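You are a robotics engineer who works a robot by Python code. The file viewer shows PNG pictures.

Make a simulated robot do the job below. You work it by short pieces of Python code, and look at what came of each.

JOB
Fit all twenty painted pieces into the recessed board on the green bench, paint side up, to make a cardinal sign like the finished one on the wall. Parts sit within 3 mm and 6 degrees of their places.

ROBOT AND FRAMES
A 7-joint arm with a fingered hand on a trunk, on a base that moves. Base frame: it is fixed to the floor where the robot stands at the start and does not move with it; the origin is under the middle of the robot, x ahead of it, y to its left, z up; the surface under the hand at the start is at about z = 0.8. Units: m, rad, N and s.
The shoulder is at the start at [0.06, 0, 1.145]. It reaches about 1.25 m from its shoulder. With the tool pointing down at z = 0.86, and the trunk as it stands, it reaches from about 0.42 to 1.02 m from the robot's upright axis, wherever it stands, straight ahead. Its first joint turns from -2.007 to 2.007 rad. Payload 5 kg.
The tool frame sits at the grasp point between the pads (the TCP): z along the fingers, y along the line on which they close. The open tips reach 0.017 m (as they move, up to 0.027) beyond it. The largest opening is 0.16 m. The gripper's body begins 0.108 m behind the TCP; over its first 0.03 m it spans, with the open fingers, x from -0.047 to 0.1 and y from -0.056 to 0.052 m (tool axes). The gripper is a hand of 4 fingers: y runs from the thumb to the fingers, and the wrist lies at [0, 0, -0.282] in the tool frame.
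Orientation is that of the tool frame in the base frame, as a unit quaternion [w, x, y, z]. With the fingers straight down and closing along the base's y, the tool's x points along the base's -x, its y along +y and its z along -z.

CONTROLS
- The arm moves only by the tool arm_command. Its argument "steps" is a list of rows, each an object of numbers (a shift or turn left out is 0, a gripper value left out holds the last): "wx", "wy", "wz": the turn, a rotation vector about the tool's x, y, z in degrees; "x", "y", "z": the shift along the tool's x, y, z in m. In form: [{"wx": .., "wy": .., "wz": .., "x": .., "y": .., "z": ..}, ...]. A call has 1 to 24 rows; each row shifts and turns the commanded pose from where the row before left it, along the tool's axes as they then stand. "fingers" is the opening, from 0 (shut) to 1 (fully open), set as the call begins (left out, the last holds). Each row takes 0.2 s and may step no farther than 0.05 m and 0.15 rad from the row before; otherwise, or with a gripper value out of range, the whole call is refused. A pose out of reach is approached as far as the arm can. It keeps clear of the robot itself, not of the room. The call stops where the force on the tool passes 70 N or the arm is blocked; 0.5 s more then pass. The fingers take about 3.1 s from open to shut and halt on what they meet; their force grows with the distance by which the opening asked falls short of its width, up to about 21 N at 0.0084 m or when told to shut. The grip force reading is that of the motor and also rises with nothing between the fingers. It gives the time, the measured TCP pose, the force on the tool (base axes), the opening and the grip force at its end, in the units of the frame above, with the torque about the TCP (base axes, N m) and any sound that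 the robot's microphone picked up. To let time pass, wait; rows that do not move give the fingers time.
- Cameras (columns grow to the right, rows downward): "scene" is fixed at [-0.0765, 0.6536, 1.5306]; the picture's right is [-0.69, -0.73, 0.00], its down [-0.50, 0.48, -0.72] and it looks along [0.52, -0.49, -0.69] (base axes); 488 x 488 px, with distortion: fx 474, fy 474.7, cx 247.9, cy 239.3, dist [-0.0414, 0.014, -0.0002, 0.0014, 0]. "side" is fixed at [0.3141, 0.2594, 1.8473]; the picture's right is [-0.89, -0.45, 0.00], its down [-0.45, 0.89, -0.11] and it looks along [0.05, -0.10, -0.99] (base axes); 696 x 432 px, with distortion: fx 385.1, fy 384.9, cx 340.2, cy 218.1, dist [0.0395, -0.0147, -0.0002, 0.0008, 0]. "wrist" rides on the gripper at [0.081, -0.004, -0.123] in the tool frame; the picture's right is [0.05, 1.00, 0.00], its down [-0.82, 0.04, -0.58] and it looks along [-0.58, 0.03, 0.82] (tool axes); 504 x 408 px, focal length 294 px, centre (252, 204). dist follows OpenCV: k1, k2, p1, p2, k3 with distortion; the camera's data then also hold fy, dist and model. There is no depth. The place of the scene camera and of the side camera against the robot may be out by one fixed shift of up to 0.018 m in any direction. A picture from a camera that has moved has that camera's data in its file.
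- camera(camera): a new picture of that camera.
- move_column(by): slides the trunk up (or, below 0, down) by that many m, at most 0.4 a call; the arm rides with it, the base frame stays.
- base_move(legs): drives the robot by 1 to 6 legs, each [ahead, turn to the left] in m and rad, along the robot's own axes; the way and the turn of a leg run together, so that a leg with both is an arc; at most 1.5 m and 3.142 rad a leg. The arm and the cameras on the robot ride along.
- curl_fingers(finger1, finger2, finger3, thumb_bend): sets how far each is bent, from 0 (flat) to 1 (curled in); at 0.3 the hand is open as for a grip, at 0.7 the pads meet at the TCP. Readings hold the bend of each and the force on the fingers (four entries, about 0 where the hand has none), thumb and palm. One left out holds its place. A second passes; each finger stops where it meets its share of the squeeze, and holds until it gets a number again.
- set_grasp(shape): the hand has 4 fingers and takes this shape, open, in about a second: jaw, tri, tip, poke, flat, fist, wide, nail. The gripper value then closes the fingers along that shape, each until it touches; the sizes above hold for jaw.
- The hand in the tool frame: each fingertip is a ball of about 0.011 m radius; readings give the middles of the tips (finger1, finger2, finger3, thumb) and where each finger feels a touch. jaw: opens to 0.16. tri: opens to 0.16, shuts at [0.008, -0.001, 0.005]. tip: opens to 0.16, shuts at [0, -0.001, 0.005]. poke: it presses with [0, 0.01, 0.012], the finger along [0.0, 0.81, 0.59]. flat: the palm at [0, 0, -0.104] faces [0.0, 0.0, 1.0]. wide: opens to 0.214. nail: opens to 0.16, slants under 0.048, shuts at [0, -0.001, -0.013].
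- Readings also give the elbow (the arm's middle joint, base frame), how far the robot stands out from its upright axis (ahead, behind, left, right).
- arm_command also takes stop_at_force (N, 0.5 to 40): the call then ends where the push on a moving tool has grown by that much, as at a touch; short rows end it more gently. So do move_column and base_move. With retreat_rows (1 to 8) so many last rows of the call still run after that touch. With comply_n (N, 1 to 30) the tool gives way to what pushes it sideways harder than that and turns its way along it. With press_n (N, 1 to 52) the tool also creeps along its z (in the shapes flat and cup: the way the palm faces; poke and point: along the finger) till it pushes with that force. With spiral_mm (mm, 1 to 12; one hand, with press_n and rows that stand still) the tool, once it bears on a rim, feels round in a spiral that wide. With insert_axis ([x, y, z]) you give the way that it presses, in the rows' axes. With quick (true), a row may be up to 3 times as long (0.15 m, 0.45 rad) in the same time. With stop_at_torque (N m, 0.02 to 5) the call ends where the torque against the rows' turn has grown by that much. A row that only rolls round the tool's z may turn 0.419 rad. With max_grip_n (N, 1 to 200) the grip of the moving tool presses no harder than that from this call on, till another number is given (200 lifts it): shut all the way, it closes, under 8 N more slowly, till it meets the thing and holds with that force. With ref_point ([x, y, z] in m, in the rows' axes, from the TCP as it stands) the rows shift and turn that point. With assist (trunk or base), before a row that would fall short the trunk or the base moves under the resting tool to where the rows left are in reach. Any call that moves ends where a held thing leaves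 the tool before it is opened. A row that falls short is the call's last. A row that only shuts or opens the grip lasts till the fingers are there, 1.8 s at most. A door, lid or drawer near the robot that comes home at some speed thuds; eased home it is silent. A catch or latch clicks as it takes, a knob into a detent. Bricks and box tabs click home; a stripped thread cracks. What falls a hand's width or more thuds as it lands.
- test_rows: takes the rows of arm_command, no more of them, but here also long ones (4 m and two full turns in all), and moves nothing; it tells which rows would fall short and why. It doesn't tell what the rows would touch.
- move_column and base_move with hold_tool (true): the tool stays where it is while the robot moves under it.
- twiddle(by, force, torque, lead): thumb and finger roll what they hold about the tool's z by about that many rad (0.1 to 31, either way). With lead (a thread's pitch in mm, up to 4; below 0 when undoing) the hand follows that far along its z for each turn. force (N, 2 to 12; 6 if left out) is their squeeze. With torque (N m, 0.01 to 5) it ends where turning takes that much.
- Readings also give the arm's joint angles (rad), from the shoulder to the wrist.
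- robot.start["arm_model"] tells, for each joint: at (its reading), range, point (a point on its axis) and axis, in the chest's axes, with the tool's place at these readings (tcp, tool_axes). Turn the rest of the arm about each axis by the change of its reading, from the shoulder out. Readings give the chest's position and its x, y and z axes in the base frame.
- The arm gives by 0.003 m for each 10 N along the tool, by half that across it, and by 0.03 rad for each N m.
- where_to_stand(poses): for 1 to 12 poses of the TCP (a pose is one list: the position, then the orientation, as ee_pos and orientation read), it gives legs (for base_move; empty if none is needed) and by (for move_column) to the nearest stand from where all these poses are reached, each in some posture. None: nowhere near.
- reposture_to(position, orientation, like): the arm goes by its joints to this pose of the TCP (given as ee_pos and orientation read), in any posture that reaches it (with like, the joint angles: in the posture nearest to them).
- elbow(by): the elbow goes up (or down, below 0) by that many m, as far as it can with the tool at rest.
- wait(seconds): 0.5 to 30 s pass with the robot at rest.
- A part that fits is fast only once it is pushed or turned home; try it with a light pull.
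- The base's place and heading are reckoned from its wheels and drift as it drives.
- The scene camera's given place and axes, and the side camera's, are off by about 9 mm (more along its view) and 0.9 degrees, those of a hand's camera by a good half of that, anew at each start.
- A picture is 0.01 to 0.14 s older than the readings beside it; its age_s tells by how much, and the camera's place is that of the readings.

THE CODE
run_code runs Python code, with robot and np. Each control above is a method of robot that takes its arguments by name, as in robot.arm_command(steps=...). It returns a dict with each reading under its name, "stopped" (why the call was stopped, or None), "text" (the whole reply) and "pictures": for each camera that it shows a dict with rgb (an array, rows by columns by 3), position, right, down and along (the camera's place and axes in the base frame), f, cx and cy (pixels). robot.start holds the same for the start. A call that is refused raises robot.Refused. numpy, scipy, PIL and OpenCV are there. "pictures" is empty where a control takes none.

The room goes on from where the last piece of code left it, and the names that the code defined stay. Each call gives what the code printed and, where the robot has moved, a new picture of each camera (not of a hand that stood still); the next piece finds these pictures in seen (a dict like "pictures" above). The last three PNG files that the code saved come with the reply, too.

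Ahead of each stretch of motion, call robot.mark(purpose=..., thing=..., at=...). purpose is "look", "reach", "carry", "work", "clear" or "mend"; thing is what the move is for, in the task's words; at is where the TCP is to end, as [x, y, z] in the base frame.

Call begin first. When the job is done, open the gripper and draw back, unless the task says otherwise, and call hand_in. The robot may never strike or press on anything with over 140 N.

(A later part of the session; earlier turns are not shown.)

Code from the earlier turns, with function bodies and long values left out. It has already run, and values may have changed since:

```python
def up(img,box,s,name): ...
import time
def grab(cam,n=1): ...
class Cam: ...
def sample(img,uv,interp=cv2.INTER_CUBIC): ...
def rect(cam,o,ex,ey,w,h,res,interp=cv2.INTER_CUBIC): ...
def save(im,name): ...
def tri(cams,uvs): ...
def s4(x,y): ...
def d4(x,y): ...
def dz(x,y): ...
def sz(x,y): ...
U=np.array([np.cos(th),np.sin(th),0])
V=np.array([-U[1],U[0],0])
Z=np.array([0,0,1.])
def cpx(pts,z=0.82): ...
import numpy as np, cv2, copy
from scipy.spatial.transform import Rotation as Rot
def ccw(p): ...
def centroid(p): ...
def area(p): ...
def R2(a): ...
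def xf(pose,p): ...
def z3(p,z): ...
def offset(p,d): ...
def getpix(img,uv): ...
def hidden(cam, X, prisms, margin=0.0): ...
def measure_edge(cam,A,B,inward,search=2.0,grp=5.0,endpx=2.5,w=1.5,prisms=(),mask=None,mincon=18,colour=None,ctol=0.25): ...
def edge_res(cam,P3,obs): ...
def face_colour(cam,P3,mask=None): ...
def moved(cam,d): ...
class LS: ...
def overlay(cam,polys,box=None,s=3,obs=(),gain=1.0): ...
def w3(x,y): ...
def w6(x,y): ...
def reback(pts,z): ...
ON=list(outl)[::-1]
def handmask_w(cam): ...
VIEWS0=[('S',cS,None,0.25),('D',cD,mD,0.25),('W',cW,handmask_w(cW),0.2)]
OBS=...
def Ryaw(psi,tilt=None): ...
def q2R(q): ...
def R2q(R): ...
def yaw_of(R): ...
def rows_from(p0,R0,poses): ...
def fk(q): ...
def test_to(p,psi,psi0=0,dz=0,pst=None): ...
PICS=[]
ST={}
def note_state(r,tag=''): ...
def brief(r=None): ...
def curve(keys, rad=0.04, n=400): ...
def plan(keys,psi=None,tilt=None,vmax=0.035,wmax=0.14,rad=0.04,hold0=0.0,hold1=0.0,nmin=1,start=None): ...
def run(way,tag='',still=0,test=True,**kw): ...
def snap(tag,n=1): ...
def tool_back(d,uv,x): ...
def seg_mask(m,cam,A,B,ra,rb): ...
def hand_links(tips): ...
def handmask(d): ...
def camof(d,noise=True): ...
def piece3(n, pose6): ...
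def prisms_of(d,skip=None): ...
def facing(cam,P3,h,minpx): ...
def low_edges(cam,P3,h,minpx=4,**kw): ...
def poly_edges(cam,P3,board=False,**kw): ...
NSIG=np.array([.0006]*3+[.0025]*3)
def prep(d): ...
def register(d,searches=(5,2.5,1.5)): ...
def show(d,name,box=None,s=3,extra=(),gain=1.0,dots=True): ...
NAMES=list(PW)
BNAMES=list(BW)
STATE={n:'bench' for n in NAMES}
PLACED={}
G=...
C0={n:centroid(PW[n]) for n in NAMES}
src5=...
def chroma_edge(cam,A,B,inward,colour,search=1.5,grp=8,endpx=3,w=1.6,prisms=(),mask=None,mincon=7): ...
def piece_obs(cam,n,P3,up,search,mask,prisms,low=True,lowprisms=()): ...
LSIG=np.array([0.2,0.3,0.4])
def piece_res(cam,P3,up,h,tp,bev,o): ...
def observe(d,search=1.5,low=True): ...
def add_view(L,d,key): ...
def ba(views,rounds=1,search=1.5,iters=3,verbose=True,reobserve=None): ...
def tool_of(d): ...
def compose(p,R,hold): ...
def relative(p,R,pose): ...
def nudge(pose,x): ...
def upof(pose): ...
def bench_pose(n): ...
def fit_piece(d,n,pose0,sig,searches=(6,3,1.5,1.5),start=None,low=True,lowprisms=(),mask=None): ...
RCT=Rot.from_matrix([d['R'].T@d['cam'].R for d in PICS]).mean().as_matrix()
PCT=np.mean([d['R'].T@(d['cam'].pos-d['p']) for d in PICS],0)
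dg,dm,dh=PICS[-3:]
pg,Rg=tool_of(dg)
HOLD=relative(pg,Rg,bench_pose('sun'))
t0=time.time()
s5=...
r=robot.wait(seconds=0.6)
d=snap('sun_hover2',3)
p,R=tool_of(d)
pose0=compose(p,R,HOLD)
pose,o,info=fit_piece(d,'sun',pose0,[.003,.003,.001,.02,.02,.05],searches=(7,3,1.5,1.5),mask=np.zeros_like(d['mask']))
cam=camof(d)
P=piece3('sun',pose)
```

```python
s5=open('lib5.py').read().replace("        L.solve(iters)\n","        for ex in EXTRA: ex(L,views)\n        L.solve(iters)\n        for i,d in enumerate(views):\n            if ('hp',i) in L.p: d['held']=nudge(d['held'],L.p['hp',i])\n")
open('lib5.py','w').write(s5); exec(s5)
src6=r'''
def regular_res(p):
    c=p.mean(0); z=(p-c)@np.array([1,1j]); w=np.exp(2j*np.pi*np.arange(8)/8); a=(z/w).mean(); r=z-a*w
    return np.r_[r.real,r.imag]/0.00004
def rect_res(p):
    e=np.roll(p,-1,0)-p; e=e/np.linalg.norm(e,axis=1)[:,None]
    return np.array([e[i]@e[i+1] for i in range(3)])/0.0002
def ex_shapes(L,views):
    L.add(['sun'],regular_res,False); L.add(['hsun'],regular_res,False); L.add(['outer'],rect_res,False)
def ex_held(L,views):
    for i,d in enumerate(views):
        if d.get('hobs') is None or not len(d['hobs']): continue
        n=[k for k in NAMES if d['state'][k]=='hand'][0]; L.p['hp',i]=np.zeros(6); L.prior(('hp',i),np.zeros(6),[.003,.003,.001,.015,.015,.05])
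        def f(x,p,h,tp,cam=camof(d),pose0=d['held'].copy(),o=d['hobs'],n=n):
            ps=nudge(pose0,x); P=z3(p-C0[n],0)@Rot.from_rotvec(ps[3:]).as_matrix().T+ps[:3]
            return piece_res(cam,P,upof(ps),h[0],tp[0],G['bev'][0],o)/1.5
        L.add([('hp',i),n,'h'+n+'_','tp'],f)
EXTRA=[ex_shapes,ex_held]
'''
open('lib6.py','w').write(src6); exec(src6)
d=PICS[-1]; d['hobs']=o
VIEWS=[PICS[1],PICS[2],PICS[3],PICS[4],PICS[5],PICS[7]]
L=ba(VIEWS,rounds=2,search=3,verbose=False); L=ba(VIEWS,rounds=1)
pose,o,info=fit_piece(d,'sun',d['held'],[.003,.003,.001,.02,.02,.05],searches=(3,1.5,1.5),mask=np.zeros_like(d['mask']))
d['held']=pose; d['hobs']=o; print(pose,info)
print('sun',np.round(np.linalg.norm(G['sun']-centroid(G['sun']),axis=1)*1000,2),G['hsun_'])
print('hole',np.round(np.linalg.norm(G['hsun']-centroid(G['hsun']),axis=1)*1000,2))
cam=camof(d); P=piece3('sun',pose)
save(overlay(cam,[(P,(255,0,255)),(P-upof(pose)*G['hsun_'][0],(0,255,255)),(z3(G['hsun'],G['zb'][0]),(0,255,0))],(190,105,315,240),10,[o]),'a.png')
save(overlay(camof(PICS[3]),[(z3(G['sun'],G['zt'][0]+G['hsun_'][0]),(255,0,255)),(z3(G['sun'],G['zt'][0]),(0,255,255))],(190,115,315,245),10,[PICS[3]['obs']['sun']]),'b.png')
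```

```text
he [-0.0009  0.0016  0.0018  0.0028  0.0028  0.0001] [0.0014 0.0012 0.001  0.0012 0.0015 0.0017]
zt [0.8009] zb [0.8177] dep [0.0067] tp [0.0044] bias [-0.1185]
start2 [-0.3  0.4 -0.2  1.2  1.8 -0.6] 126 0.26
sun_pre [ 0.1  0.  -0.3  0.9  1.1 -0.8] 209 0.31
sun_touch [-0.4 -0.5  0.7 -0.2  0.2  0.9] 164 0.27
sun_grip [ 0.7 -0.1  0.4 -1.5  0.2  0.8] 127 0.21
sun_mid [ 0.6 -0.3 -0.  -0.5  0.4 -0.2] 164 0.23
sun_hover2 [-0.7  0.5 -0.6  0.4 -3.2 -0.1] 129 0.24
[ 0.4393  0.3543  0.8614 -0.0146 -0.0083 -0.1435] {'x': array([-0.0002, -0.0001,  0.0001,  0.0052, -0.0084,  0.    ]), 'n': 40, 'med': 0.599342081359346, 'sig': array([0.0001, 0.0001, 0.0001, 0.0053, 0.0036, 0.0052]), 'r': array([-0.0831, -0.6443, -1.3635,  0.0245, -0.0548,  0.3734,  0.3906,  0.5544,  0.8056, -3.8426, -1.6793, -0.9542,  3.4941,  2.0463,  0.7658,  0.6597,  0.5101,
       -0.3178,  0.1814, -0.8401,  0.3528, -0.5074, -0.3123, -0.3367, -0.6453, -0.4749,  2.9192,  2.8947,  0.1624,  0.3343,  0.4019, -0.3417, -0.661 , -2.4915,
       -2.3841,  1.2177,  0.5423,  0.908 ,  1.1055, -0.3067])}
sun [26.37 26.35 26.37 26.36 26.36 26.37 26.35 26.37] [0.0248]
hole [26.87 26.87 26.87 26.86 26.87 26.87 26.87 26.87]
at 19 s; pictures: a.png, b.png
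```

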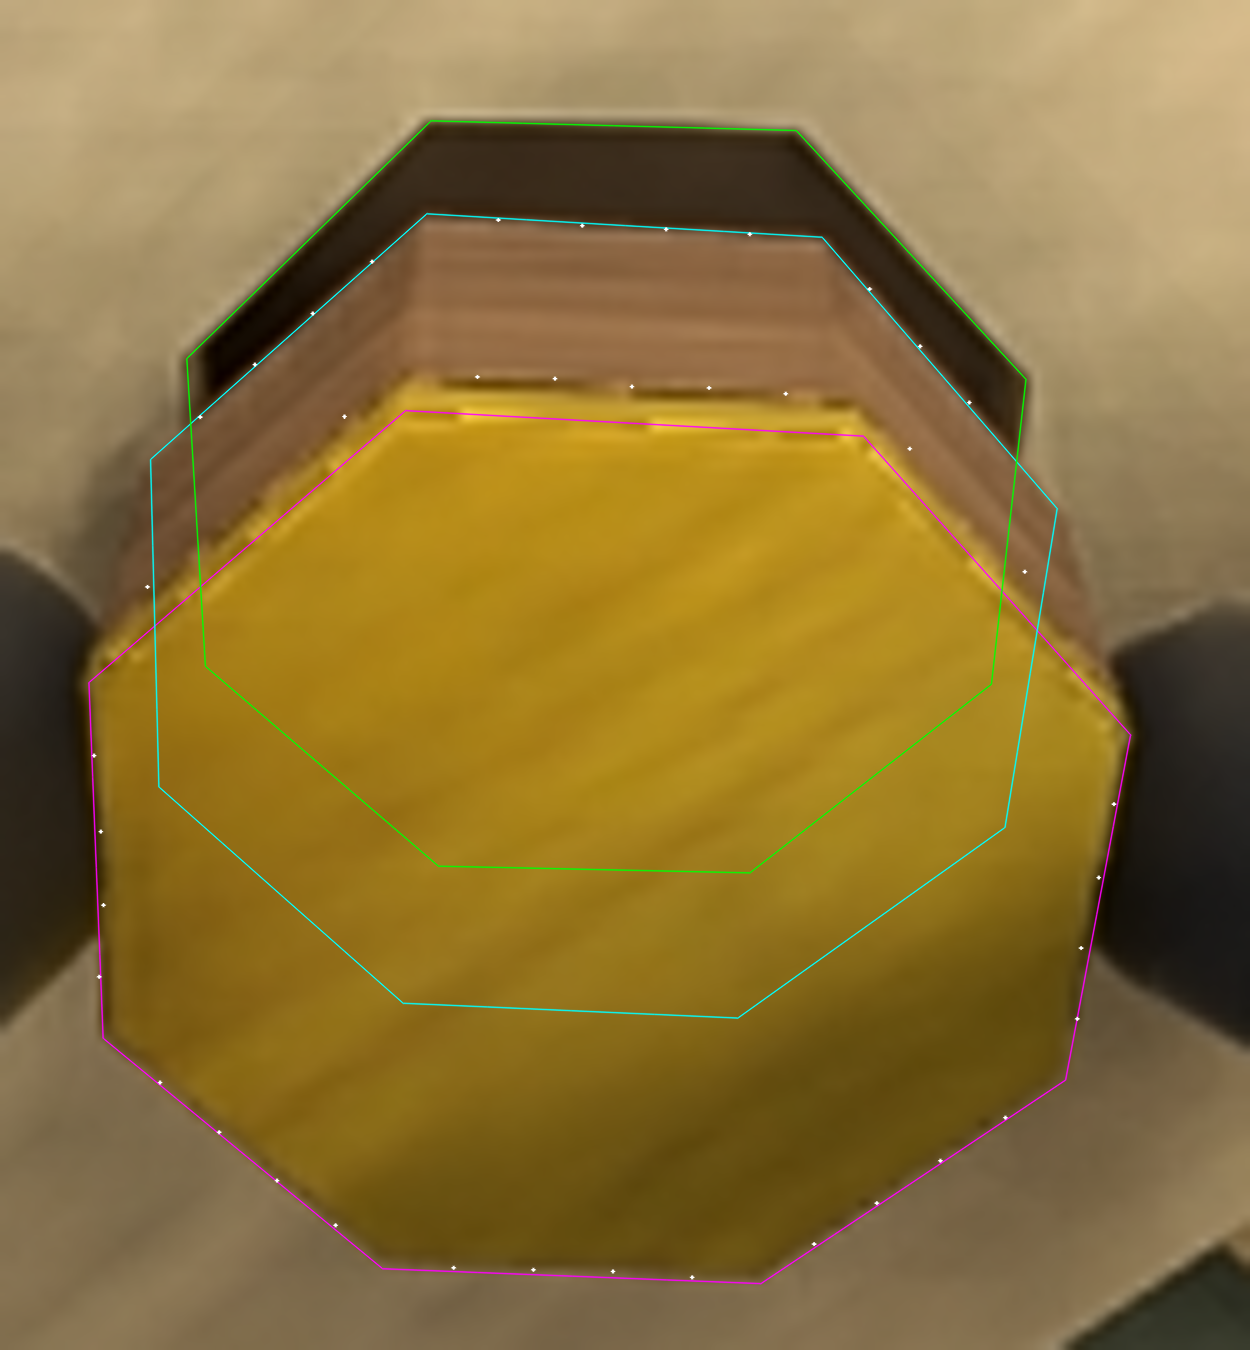

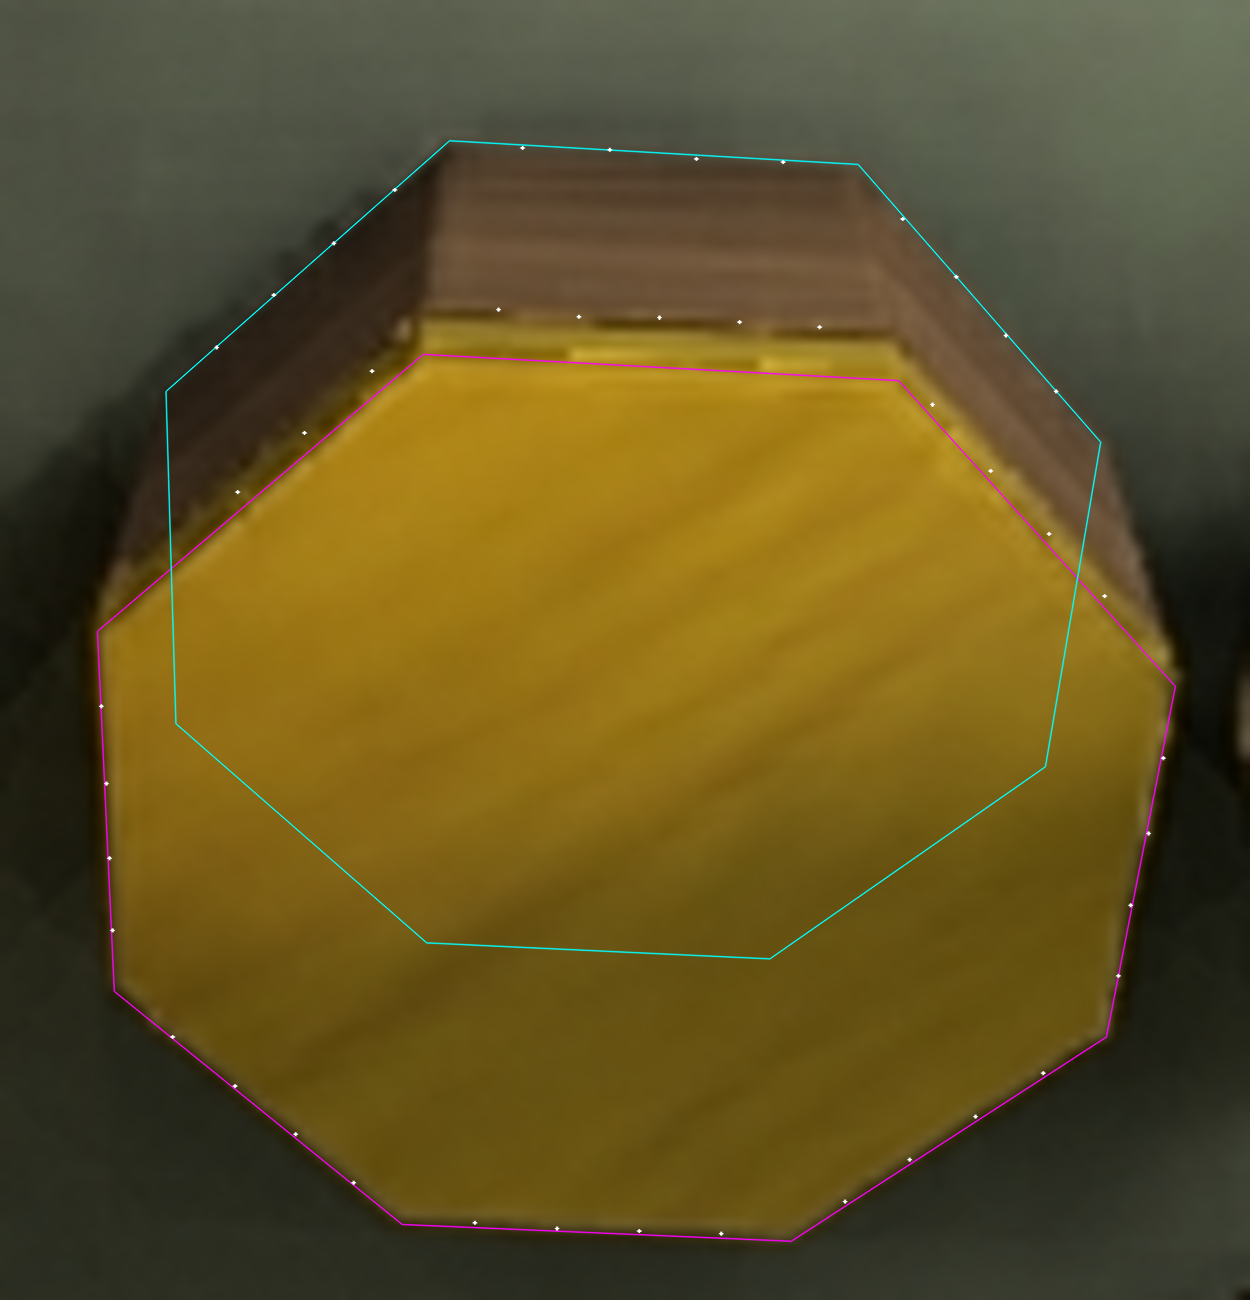

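```python
src7=r'''
GOAL={}
def align(src,dst):
    a=src-src.mean(0); b=dst-dst.mean(0); th=np.arctan2((a[:,0]*b[:,1]-a[:,1]*b[:,0]).sum(),(a*b).sum())
    t=dst.mean(0)-R2(th)@src.mean(0); return np.r_[t,th],np.abs(xf(np.r_[t,th],src)-dst).max()
def floor_z(): return G['zb'][0]-G['dep'][0]
def goal_pose(n,lift=0.0):
    g=GOAL[n]; return np.r_[g[0],g[1],floor_z()+G['h'+n+'_'][0]+lift,0,0,g[2]]
def errors(n,pose,goal=None):
    """bottom centre error (mm), yaw error (deg), tilt (deg), bottom height over the floor (mm)"""
    h=G['h'+n+'_'][0]; g=goal_pose(n) if goal is None else goal
    b=pose[:3]-upof(pose)*h; rv=(Rot.from_rotvec(pose[3:])*Rot.from_rotvec(g[3:]).inv()).as_rotvec()
    return (b[:2]-g[:2])*1000,np.degrees(rv[2]),np.degrees(rv[:2]),(b[2]-floor_z())*1000
def corrected(d,n,lift,shift=(0,0),dyaw=0.0,untilt=0.0):
    """commanded pose that brings the held piece's bottom to lift above the floor at its place"""
    pose=d['held']; e,yw,tl,hz=errors(n,pose); b=pose[:3]-upof(pose)*G['h'+n+'_'][0]
    p,R=tool_of(d); Rr=Rot.from_rotvec(np.radians([-untilt*tl[0],-untilt*tl[1],-yw+dyaw]))
    bn=np.r_[b[:2]-e/1000+np.array(shift),floor_z()+lift]; pn=bn+Rr.apply(p-b)
    Rn=Rr.as_matrix()@d['cR']; psi=ST['psi']-yw+dyaw
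    tilt=np.degrees(Rot.from_matrix(Rn@Ryaw(psi).T).as_rotvec())
    return d['cp']+(pn-p),psi,tilt
def look_held(tag,n,first=False,navg=2,sig=None):
    global HOLD
    d=snap(tag,navg); prep(d); d['held']=compose(*tool_of(d),HOLD); register(d,(5,2.5,1.5) )
    p,R=tool_of(d); pose0=compose(p,R,HOLD)
    sig=sig if sig is not None else ([.003,.003,.001,.02,.02,.06] if first else [.0007,.0007,.0004,.006,.006,.02])
    pose,o,info=fit_piece(d,n,pose0,sig,searches=(7,3,1.5,1.5) if first else (3,1.5,1.5),mask=np.zeros_like(d['mask']))
    d['held']=pose; d['hobs']=o; HOLD=relative(p,R,pose); e,yw,tl,hz=errors(n,pose)
    print(tag,'view',d['fit'][0],round(d['fit'][1],2),'sig',np.round(d['sig'][:3]*1000,2),'| vis-cmd',np.round((p-d['cp'])*1000,1),np.round(np.degrees(Rot.from_matrix(R@d['cR'].T).as_rotvec()),2))
    print('   piece n',info['n'],'med %.2f'%info['med'],'moved',np.round(info['x'][:3]*1000,1),np.round(np.degrees(info['x'][3:]),1),'| off mm',np.round(e,2),'yaw %.2f'%yw,'tilt',np.round(tl,1),'height %.1f'%hz)
    return d
def show_held(d,n,name,s=7,half=(95,75)):
    cam=camof(d); P=piece3(n,d['held']); c=cam.proj(d['held'][:3]-[0,0,0.01])
    polys=[(P,(255,0,255)),(P-upof(d['held'])*G['h'+n+'_'][0],(0,255,255))]+[(z3(G[k],G['zb'][0]),(0,255,0)) for k in BNAMES]+[(piece3(k,PLACED[k]),(255,255,0)) for k in PLACED if k!=n]
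    save(overlay(cam,polys,(c[0]-half[0],c[1]-half[1],c[0]+half[0],c[1]+half[1]),s,[d['hobs']],gain=1.2),name)
'''
open('lib7.py','w').write(src7); exec(src7)
best=min([align(G['sun']-C0['sun'],np.roll(G['hsun'],k,0)) for k in range(8)],key=lambda a:abs(a[0][2]+0.15)); GOAL['sun']=best[0]; print(best)
d=PICS[-1]; HOLD=relative(*tool_of(d),d['held']); print(errors('sun',d['held']))
cp,psi,tilt=corrected(d,'sun',0.0067+0.0025,untilt=0.5); print(cp-ST['cp'],psi,tilt)
r=run(plan([cp+[0,0,0.004],cp],psi=psi,tilt=tilt,vmax=0.008,hold1=0.003),'sun near',still=1); brief()
d=look_held('sun_near','sun'); show_held(d,'sun','a.png')
```

```text
(array([ 0.4411,  0.3541, -0.1045]), np.float64(0.0004979532823265465))
(array([-1.6773, -0.2327]), np.float64(-2.2334825947818553), array([-0.8578, -0.4319]), np.float64(25.63857201065012))
[ 0.0017  0.0001 -0.0164] -6.266517405218145 [0.4246 0.2242 0.    ]
t 20.7 p [0.4418, 0.3563, 0.8416] yaw -6.5 err mm [0.3 0.1 2. ] deg [-0.06  0.1  -0.27] F [0.1, -0.8, -0.8] w 0.0458 ff [0.1, 6.5, 0.0, 0.0, 6.6, 0.0] tips [0.0001 0.0317 0.0064] [ 0.0003 -0.0346  0.0042] q7 -0.593  
    touch [None, [-0.0004, 0.0237, 0.007], None, [-0.0001, -0.0246, 0.0037]]
sun_near view 116 0.32 sig [0.11 0.09 0.03] | vis-cmd [ 0.5 -0.1  1.4] [-0.01  0.3  -0.22]
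   piece n 38 med 0.79 moved [ 0.2 -0.  -0.5] [ 0.1 -0.  -0.1] | off mm [ 0.48 -0.46] yaw -0.54 tilt [-0.5 -0. ] height 6.9
at 21 s; pictures: scene, wrist, side, a.png
```

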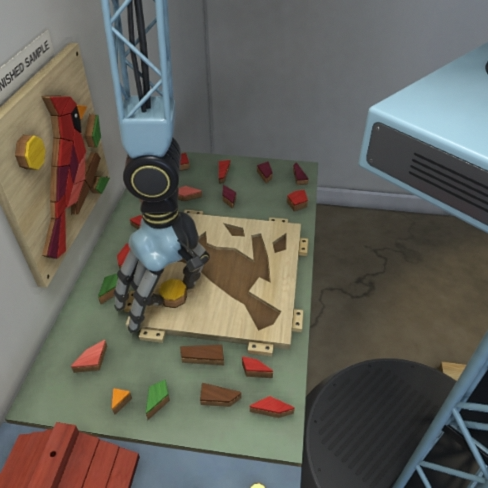

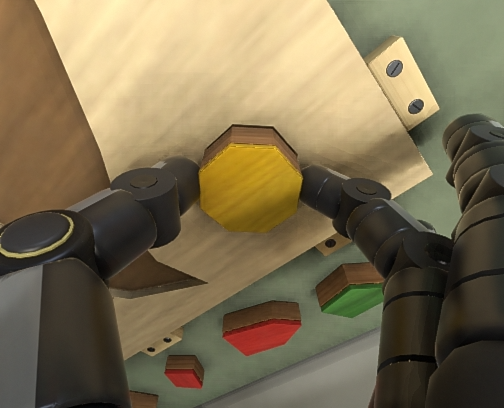

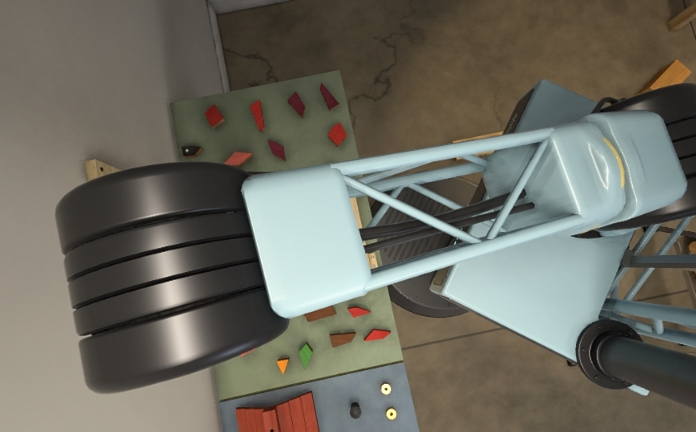

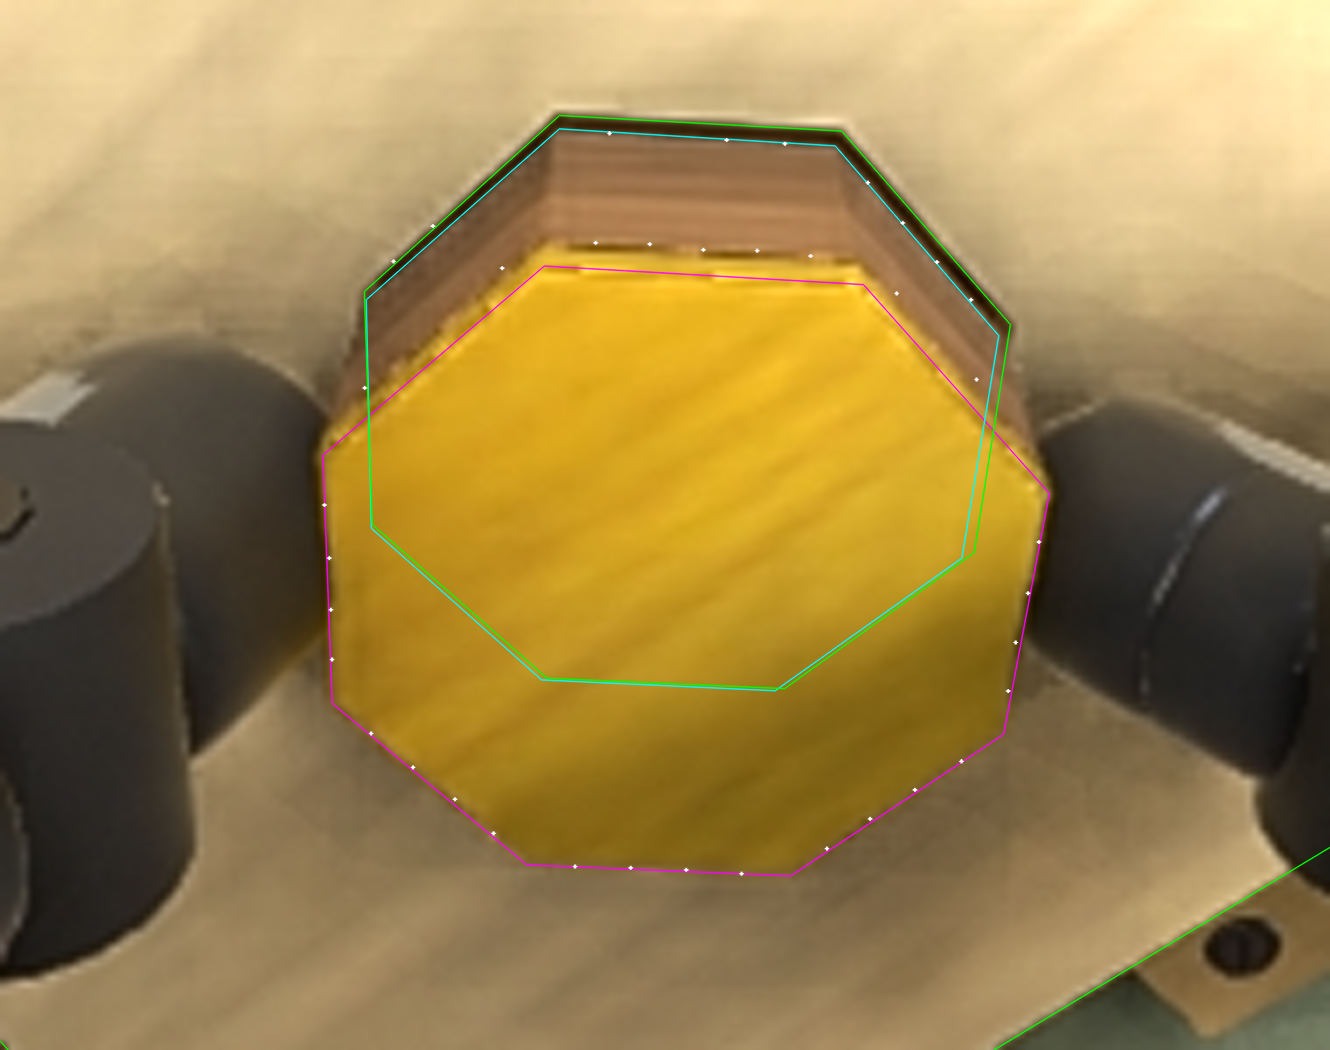

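```python
d=PICS[-1]
cp,psi,tilt=corrected(d,'sun',0.0069); print(cp-ST['cp'],psi,tilt)
way=[(cp,psi,tilt),(cp,psi,tilt)]+[(cp-[0,0,0.0011*(i+1)],psi,tilt) for i in range(4)]
r=run(way,'sun in',stop_at_force=3.0,still=2); brief(); print(r.get('mean force'))
d=look_held('sun_in','sun'); show_held(d,'sun','a.png')
```

```text
[-0.0005  0.0005 -0.    ] -5.721961373563671 [0.4225 0.2283 0.    ]
t 22.7 p [0.4411, 0.3566, 0.8356] yaw -6.1 err mm [ 0.2 -0.   0.4] deg [-0.06  0.21 -0.35] F [0.7, -0.8, 2.1] w 0.0461 ff [0.0, 6.6, 0.0, 0.0, 8.5, 0.0] tips [0.0001 0.0317 0.0064] [ 0.0003 -0.0346  0.0042] q7 -0.595 STOP: stopped in row 8: the force on the tool changed by as much as was asked; the commanded pose now lies on the row's line, as far along as the tool got
    touch [None, [0.0001, 0.0249, 0.0059], None, [-0.0013, -0.0273, 0.0062]]
[0.14, -1.0, 2.14]
sun_in view 118 0.34 sig [0.11 0.09 0.03] | vis-cmd [0.4 0.3 1.1] [-0.15  0.3  -0.31]
   piece n 40 med 0.59 moved [ 1.1 -0.1 -0.6] [-0.   0.4  0.3] | off mm [0.8  0.16] yaw 0.24 tilt [-0.7  0.4] height 1.6
at 23 s; pictures: scene, wrist, side, a.png
```

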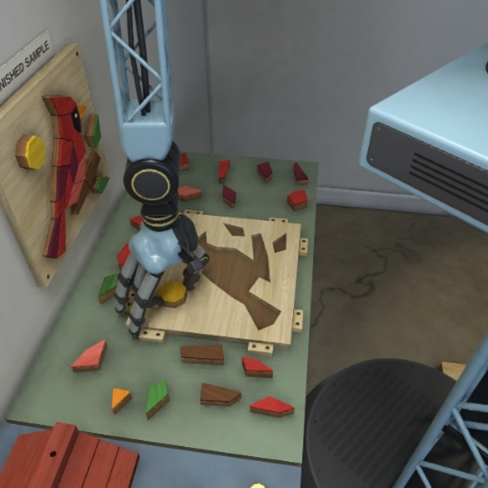

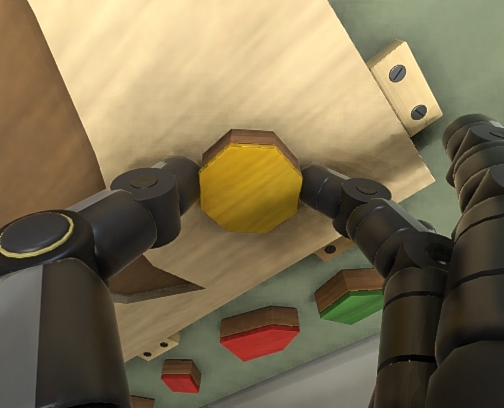

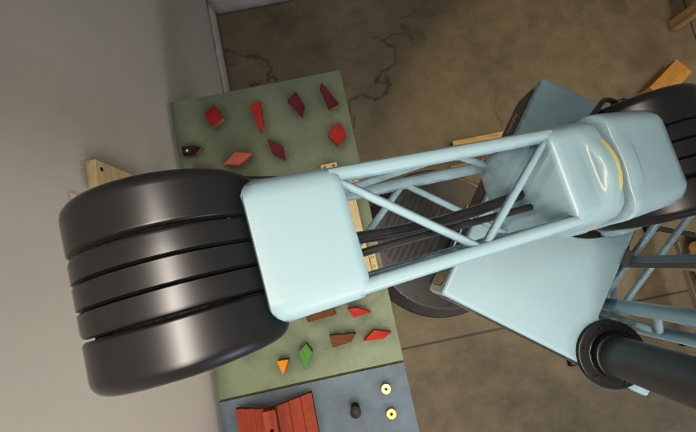

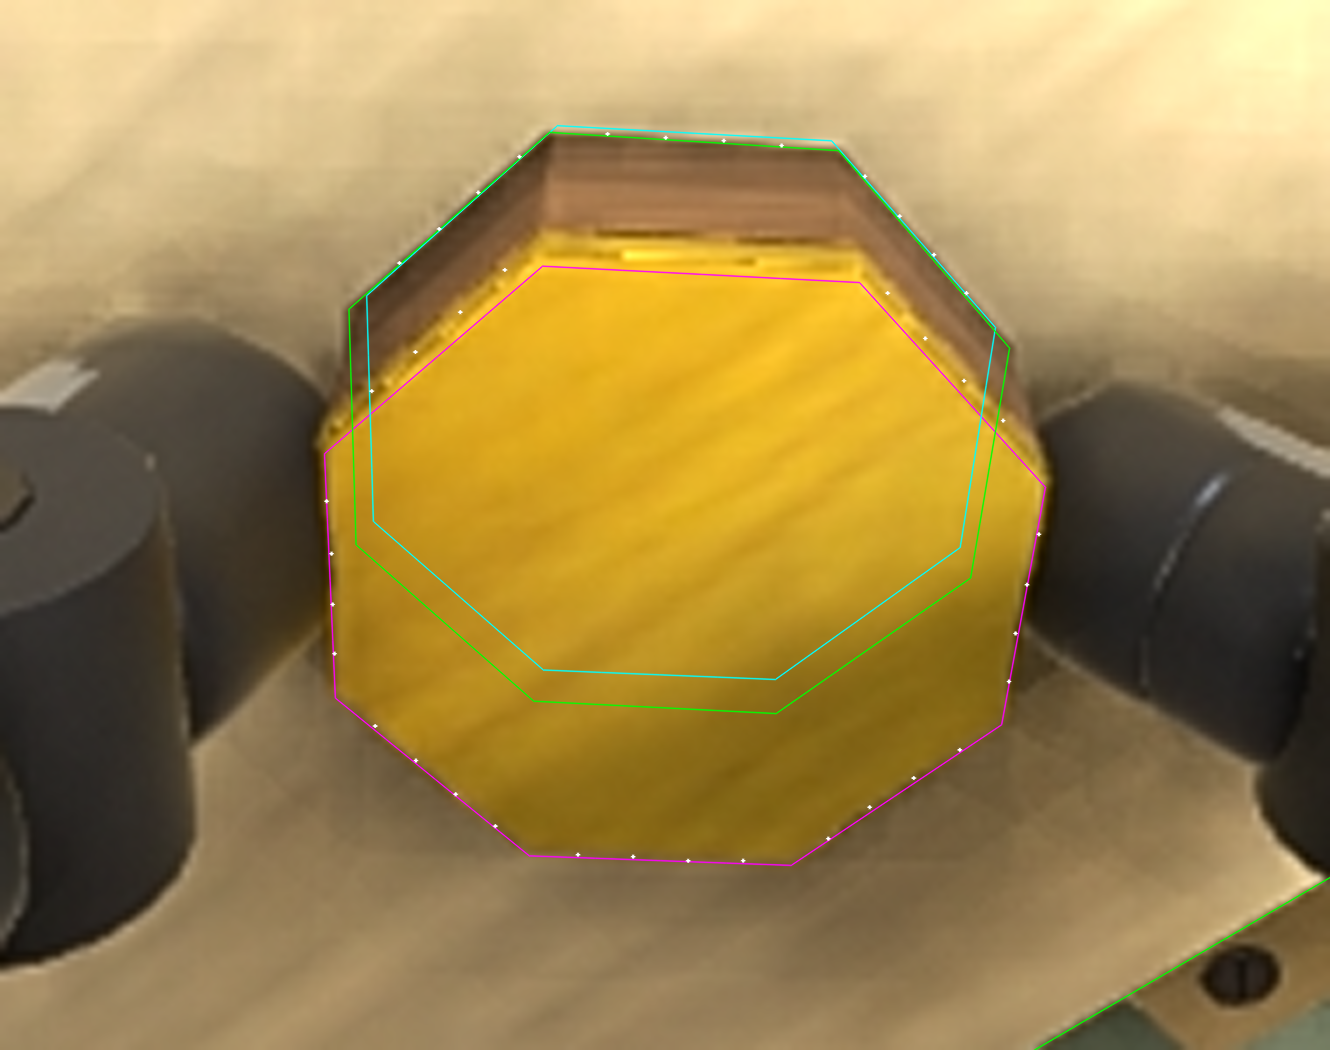

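```python
robot.mark(purpose='clear',thing='yellow sun piece',at=[float(ST['cp'][0]),float(ST['cp'][1]),0.90])
r=robot.arm_command(steps=[dict(x=0.0)],fingers=0.058/0.16,max_grip_n=200); note_state(r,'open'); brief(); print(r['bend'])
cp=ST['cp'].copy()
r=run(plan([cp+[0,0,0.07]],tilt=[0,0,0],vmax=0.025,hold0=0.02),'sun clear'); brief(); print(r['bend'])
STATE['sun']='placed'; PLACED['sun']=goal_pose('sun')
d=snap('sun_done',2); register(d); print(d['fit'])
pose,o,info=fit_piece(d,'sun',goal_pose('sun'),[.002,.002,.003,.05,.05,.05],searches=(4,2,1.5),low=False); print(errors('sun',pose),info['n'],info['med'],info['sig'])
p,R=tool_of(d); print('vis-cmd',np.round((p-d['cp'])*1000,1))
show(d,'a.png')
for n in ('leafL','leafT','hleaf1','hleaf2'): print(n,np.round(np.linalg.norm(G[n]-np.roll(G[n],-1,0),axis=1)*1000,1))
```

```text
t 24.2 p [0.4409, 0.3568, 0.8355] yaw -6.0 err mm [-0.   0.2  0.3] deg [ 0.05  0.09 -0.24] F [0.9, -1.4, 1.0] w 0.0605 ff [0.0, 0.6, 0.1, 0.0, 0.4, 0.0] tips [0.0008 0.0403 0.0061] [ 0.0003 -0.0427  0.0034] q7 -0.597  
    touch [None, [-0.0061, 0.04, 0.0184], None, [-0.0083, -0.0484, 0.0174]]
[0.24, 0.55, 0.27, 0.55]
t 25.1 p [0.4414, 0.3585, 0.8368] yaw -6.1 err mm [  0.5   1.9 -68.4] deg [ 0.37  0.55 -0.35] F [0.0, 0.6, 0.0] w 0.0575 ff [0.0, 0.0, 0.0, 0.0, 0.0, 0.1] tips [-0.0008  0.039   0.0061] [ 0.     -0.0409  0.0038] q7 -0.595 STOP: stopped in row 2: the held thing left the tool; the commanded pose is now the measured one
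[0.02, 0.56, 0.02, 0.55]
(120, 0.3863839876916325)
(array([0.5145, 0.6654]), np.float64(1.0645838105829304), array([ 1.8308, -0.7418]), np.float64(0.6338426529945984)) 26 0.4365942967508347 [0.0002 0.0001 0.0004 0.0078 0.008  0.007 ]
vis-cmd [  1.    1.3 -67.4]
leafL [28.6 29.1 47.7 44.9]
leafT [33.  26.9 59.  47.9]
hleaf1 [27.7 29.  48.5 48.4]
hleaf2 [53.4 45.5 32.6 28. ]
at 25 s; pictures: scene, wrist, side, a.png
```

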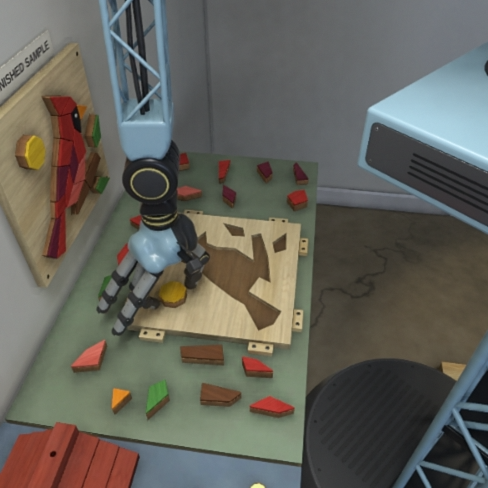

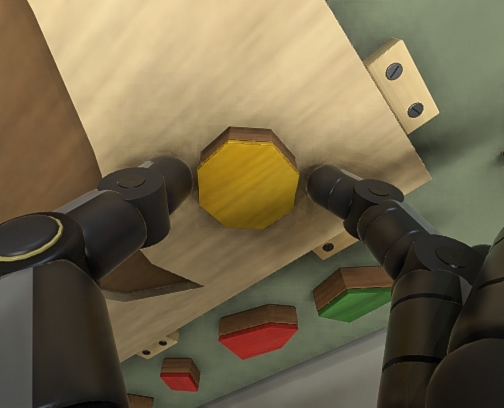

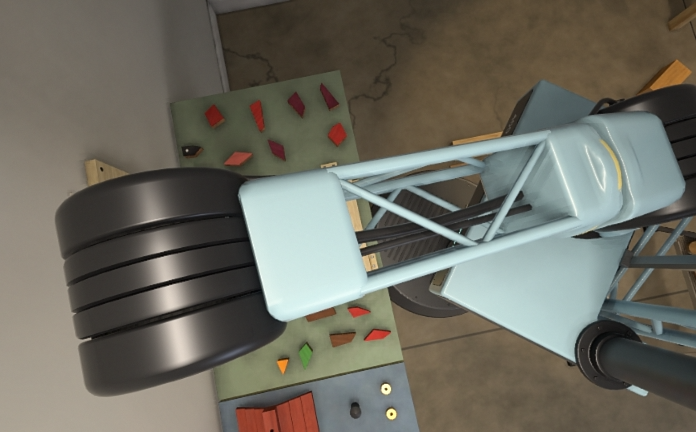

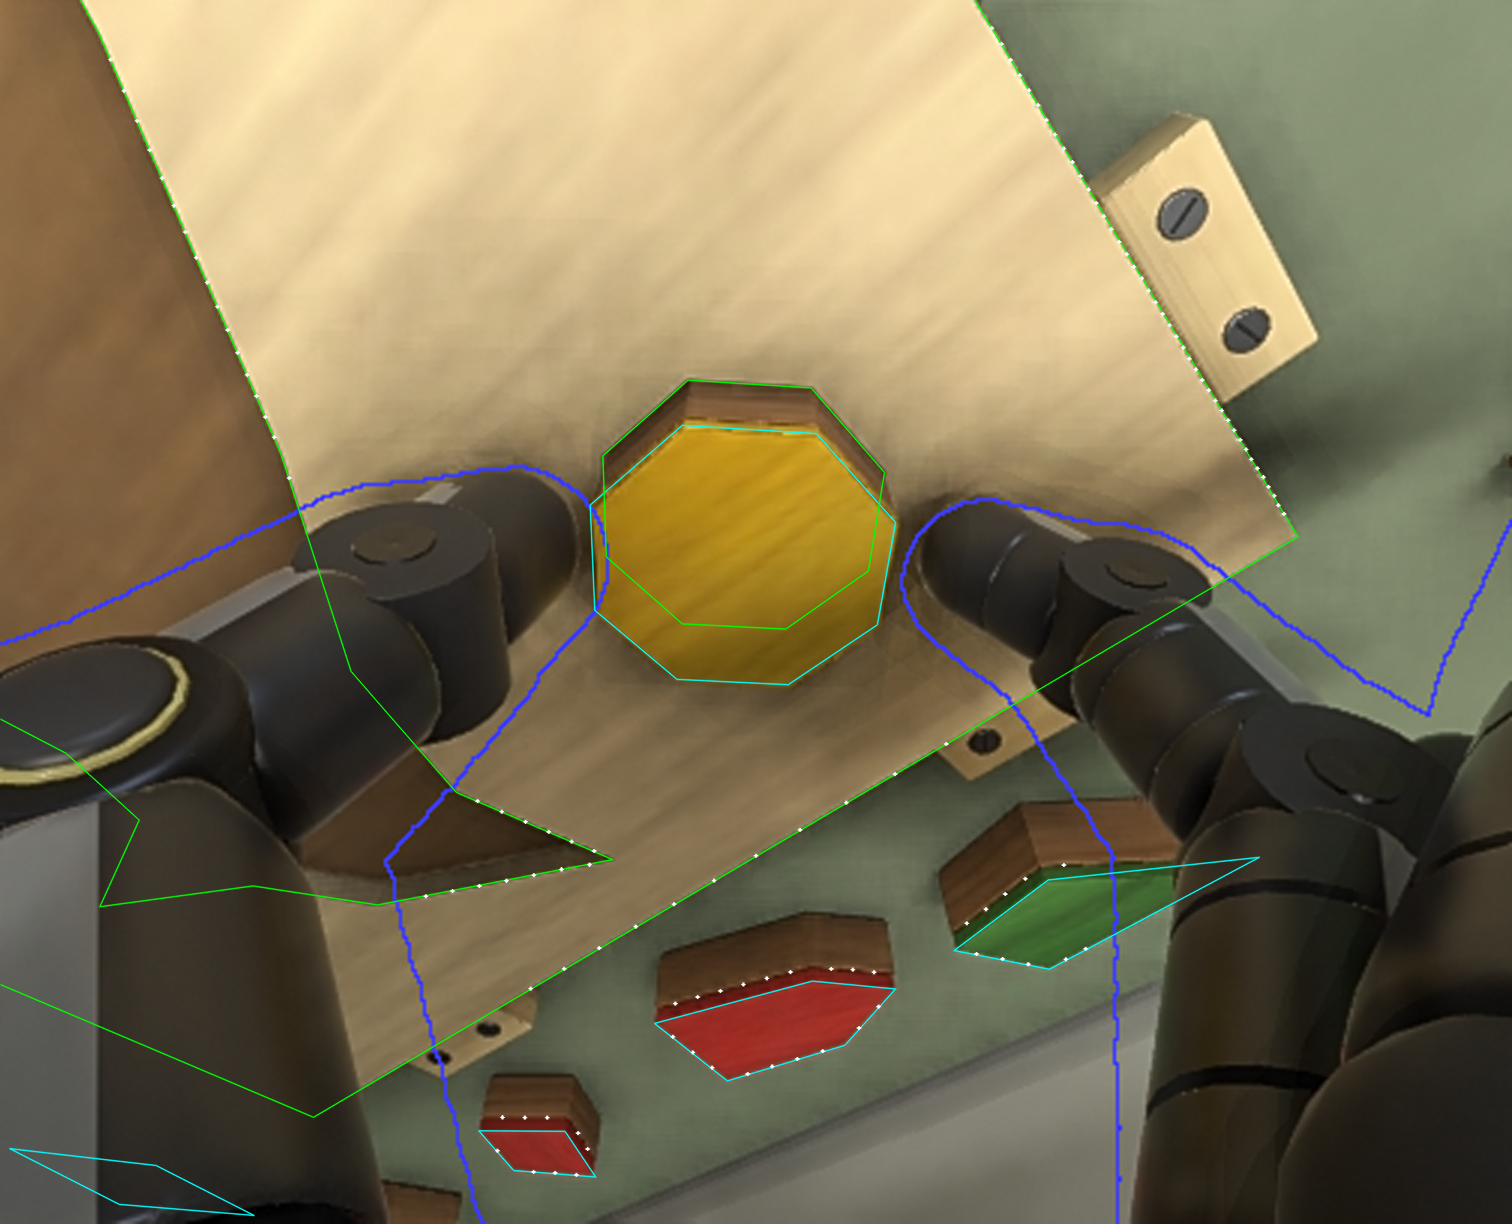

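```python
def resync(d=None):
    if d is None: p,R=ST['p'],ST['R']
    else: p,R=tool_of(d); p=(p+ST['p'])/2
    psi=ST['psi']+((yaw_of(R)-ST['psi']+180)%360-180)
    ST['cp']=p.copy(); ST['psi']=psi; ST['cR']=R.copy(); ST['tilt']=np.degrees(Rot.from_matrix(R@Ryaw(psi).T).as_rotvec())
resync(PICS[-1]); PICS[-1]['cp']=ST['cp'].copy(); PICS[-1]['cR']=ST['cR'].copy(); print(ST['cp'],ST['psi'],ST['tilt'])
TESS={'crest':'W B A','forehead':'W X1 C B','beak':'E D C','mask':'X1 X2 F E C','cheek':'W U X3 X2 X1','breast':'X2 X3 X5 G F','back':'U T X4 X3','wingD':'X3 X4 X6 X5','wingM':'T S X7 X4','wingR':'X4 X7 N X6','rump':'S R N X7','tailM':'R Q P X8','tailR':'X8 P O N','belly1':'X5 X6 H G','belly2':'X6 N M H','branchL':'M L K H','branchR':'H K J I'}
TESS={k:v.split() for k,v in TESS.items()}
smp=dict(A=(628,140),B=(832,240),C=(882,318),D=(1000,388),E=(885,418),F=(848,482),G=(845,622),H=(742,755),N=(445,745),M=(585,810),R=(330,730),S=(385,655),T=(510,490),U=(612,378),W=(655,272),X1=(792,322),X2=(780,415),X3=(730,475),X4=(618,570),X5=(722,628),X6=(603,692),X7=(480,672),X8=(378,745))
NV={k:v for k,v in zip(ON,G['bird'])}
ks=[k for k in smp if k in NV]; Aff=np.linalg.lstsq(np.array([list(smp[k])+[1] for k in ks]),np.array([NV[k] for k in ks]),rcond=None)[0]
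print(np.round(1000*np.abs(np.array([list(smp[k])+[1] for k in ks])@Aff-np.array([NV[k] for k in ks])).max(1),1))
for k in smp:
    if k not in NV: NV[k]=np.array(list(smp[k])+[1])@Aff
SHIFT={}
for n,vs in TESS.items():
    T=offset(np.array([NV[v] for v in vs]),-0.0004); assert area(T)>0
    c=[]
    for k in range(len(vs)):
        g,e=align(G[n]-C0[n],np.roll(T,k,0)); c.append((np.sqrt(((xf(g,G[n]-C0[n])-np.roll(T,k,0))**2).sum(1).mean())*1000,k,g))
    c.sort(key=lambda a:a[0]); SHIFT[n]=c[0][1]; GOAL[n]=c[0][2]; print(n,'rms %.2f next %.2f'%(c[0][0],c[1][0]),'turn %.0f'%np.degrees(c[0][2][2]),'h %.1f'%(G['h'+n+'_'][0]*1000))
for n in ('leafL','leafT'):
    for hn in ('hleaf1','hleaf2'):
        T=offset(G[hn],-0.0005); c=[]
        for k in range(4):
            g,e=align(G[n]-C0[n],np.roll(T,k,0)); c.append((np.sqrt(((xf(g,G[n]-C0[n])-np.roll(T,k,0))**2).sum(1).mean())*1000,k,g))
        c.sort(key=lambda a:a[0]); print(n,hn,'rms %.2f'%c[0][0],c[0][1],np.degrees(c[0][2][2]))
        if (n,hn) in (('leafL','hleaf1'),('leafT','hleaf2')): SHIFT[n]=c[0][1]; GOAL[n]=c[0][2]
def placed_poly(n): return xf(GOAL[n],G[n]-C0[n])
def uvp(p): return np.stack([p@U[:2],p@V[:2]],-1)
def draw_map(name,extra=(),box=(-0.1,0.27,0.32,0.66),sc=3800,names=None):
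    im=np.full((int((box[3]-box[2])*sc),int((box[1]-box[0])*sc),3),245,np.uint8)
    f=lambda p:np.round(np.stack([(uvp(p)[...,0]-box[0])*sc,(box[3]-uvp(p)[...,1])*sc],-1)*16).astype(np.int32)
    for n in BNAMES: cv2.polylines(im,[f(G[n])],True,(0,0,0),1,cv2.LINE_AA,4)
    for n in (NAMES if names is None else names):
        P=placed_poly(n); cv2.polylines(im,[f(P)],True,(220,0,0),1,cv2.LINE_AA,4); c=f(centroid(P))//16; cv2.putText(im,'%s %.0f'%(n,G['h'+n+'_'][0]*1000),(int(c[0])-45,int(c[1])),0,.55,(0,0,160),1,cv2.LINE_AA)
    for k,v in NV.items(): c=f(v)//16; cv2.putText(im,k,(int(c[0])+4,int(c[1])-4),0,.55,(0,120,0),1,cv2.LINE_AA)
    for P,col in extra: cv2.polylines(im,[f(P)],True,col,1,cv2.LINE_AA,4)
    save(im,name)
draw_map('a.png')
```

```text
[0.4417 0.3582 0.8373] -6.028134424790535 [0.3128 0.5676 0.0013]
[0.5 2.2 0.3 2.2 2.5 0.8 1.8 0.5 1.3 0.8 0.5 2.2 1.8 2.4 2.2]
crest rms 0.29 next 13.32 turn 78 h 24.2
forehead rms 8.58 next 8.59 turn 71 h 19.0
beak rms 0.40 next 6.24 turn 179 h 22.8
mask rms 1.40 next 7.40 turn 1 h 23.9
cheek rms 1.34 next 9.11 turn -54 h 22.4
breast rms 1.28 next 11.83 turn -75 h 22.3
back rms 2.04 next 3.72 turn -155 h 22.0
wingD rms 1.08 next 4.65 turn 35 h 21.3
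wingM rms 3.39 next 9.37 turn 20 h 21.2
wingR rms 1.79 next 6.97 turn -45 h 21.2
rump rms 8.09 next 8.86 turn -41 h 24.4
tailM rms 2.59 next 11.86 turn 20 h 17.8
tailR rms 1.53 next 8.59 turn -131 h 17.7
belly1 rms 5.94 next 7.22 turn -82 h 19.6
belly2 rms 6.66 next 7.38 turn -147 h 20.5
branchL rms 0.82 next 11.81 turn -73 h 21.0
branchR rms 0.86 next 5.06 turn -83 h 21.5
leafL hleaf1 rms 1.34 0 -109.1051806765848
leafL hleaf2 rms 1.97 2 176.1185255564823
leafT hleaf1 rms 5.07 0 -107.62618028608517
leafT hleaf2 rms 2.80 2 177.65671040586395
at 25 s; pictures: a.png
```

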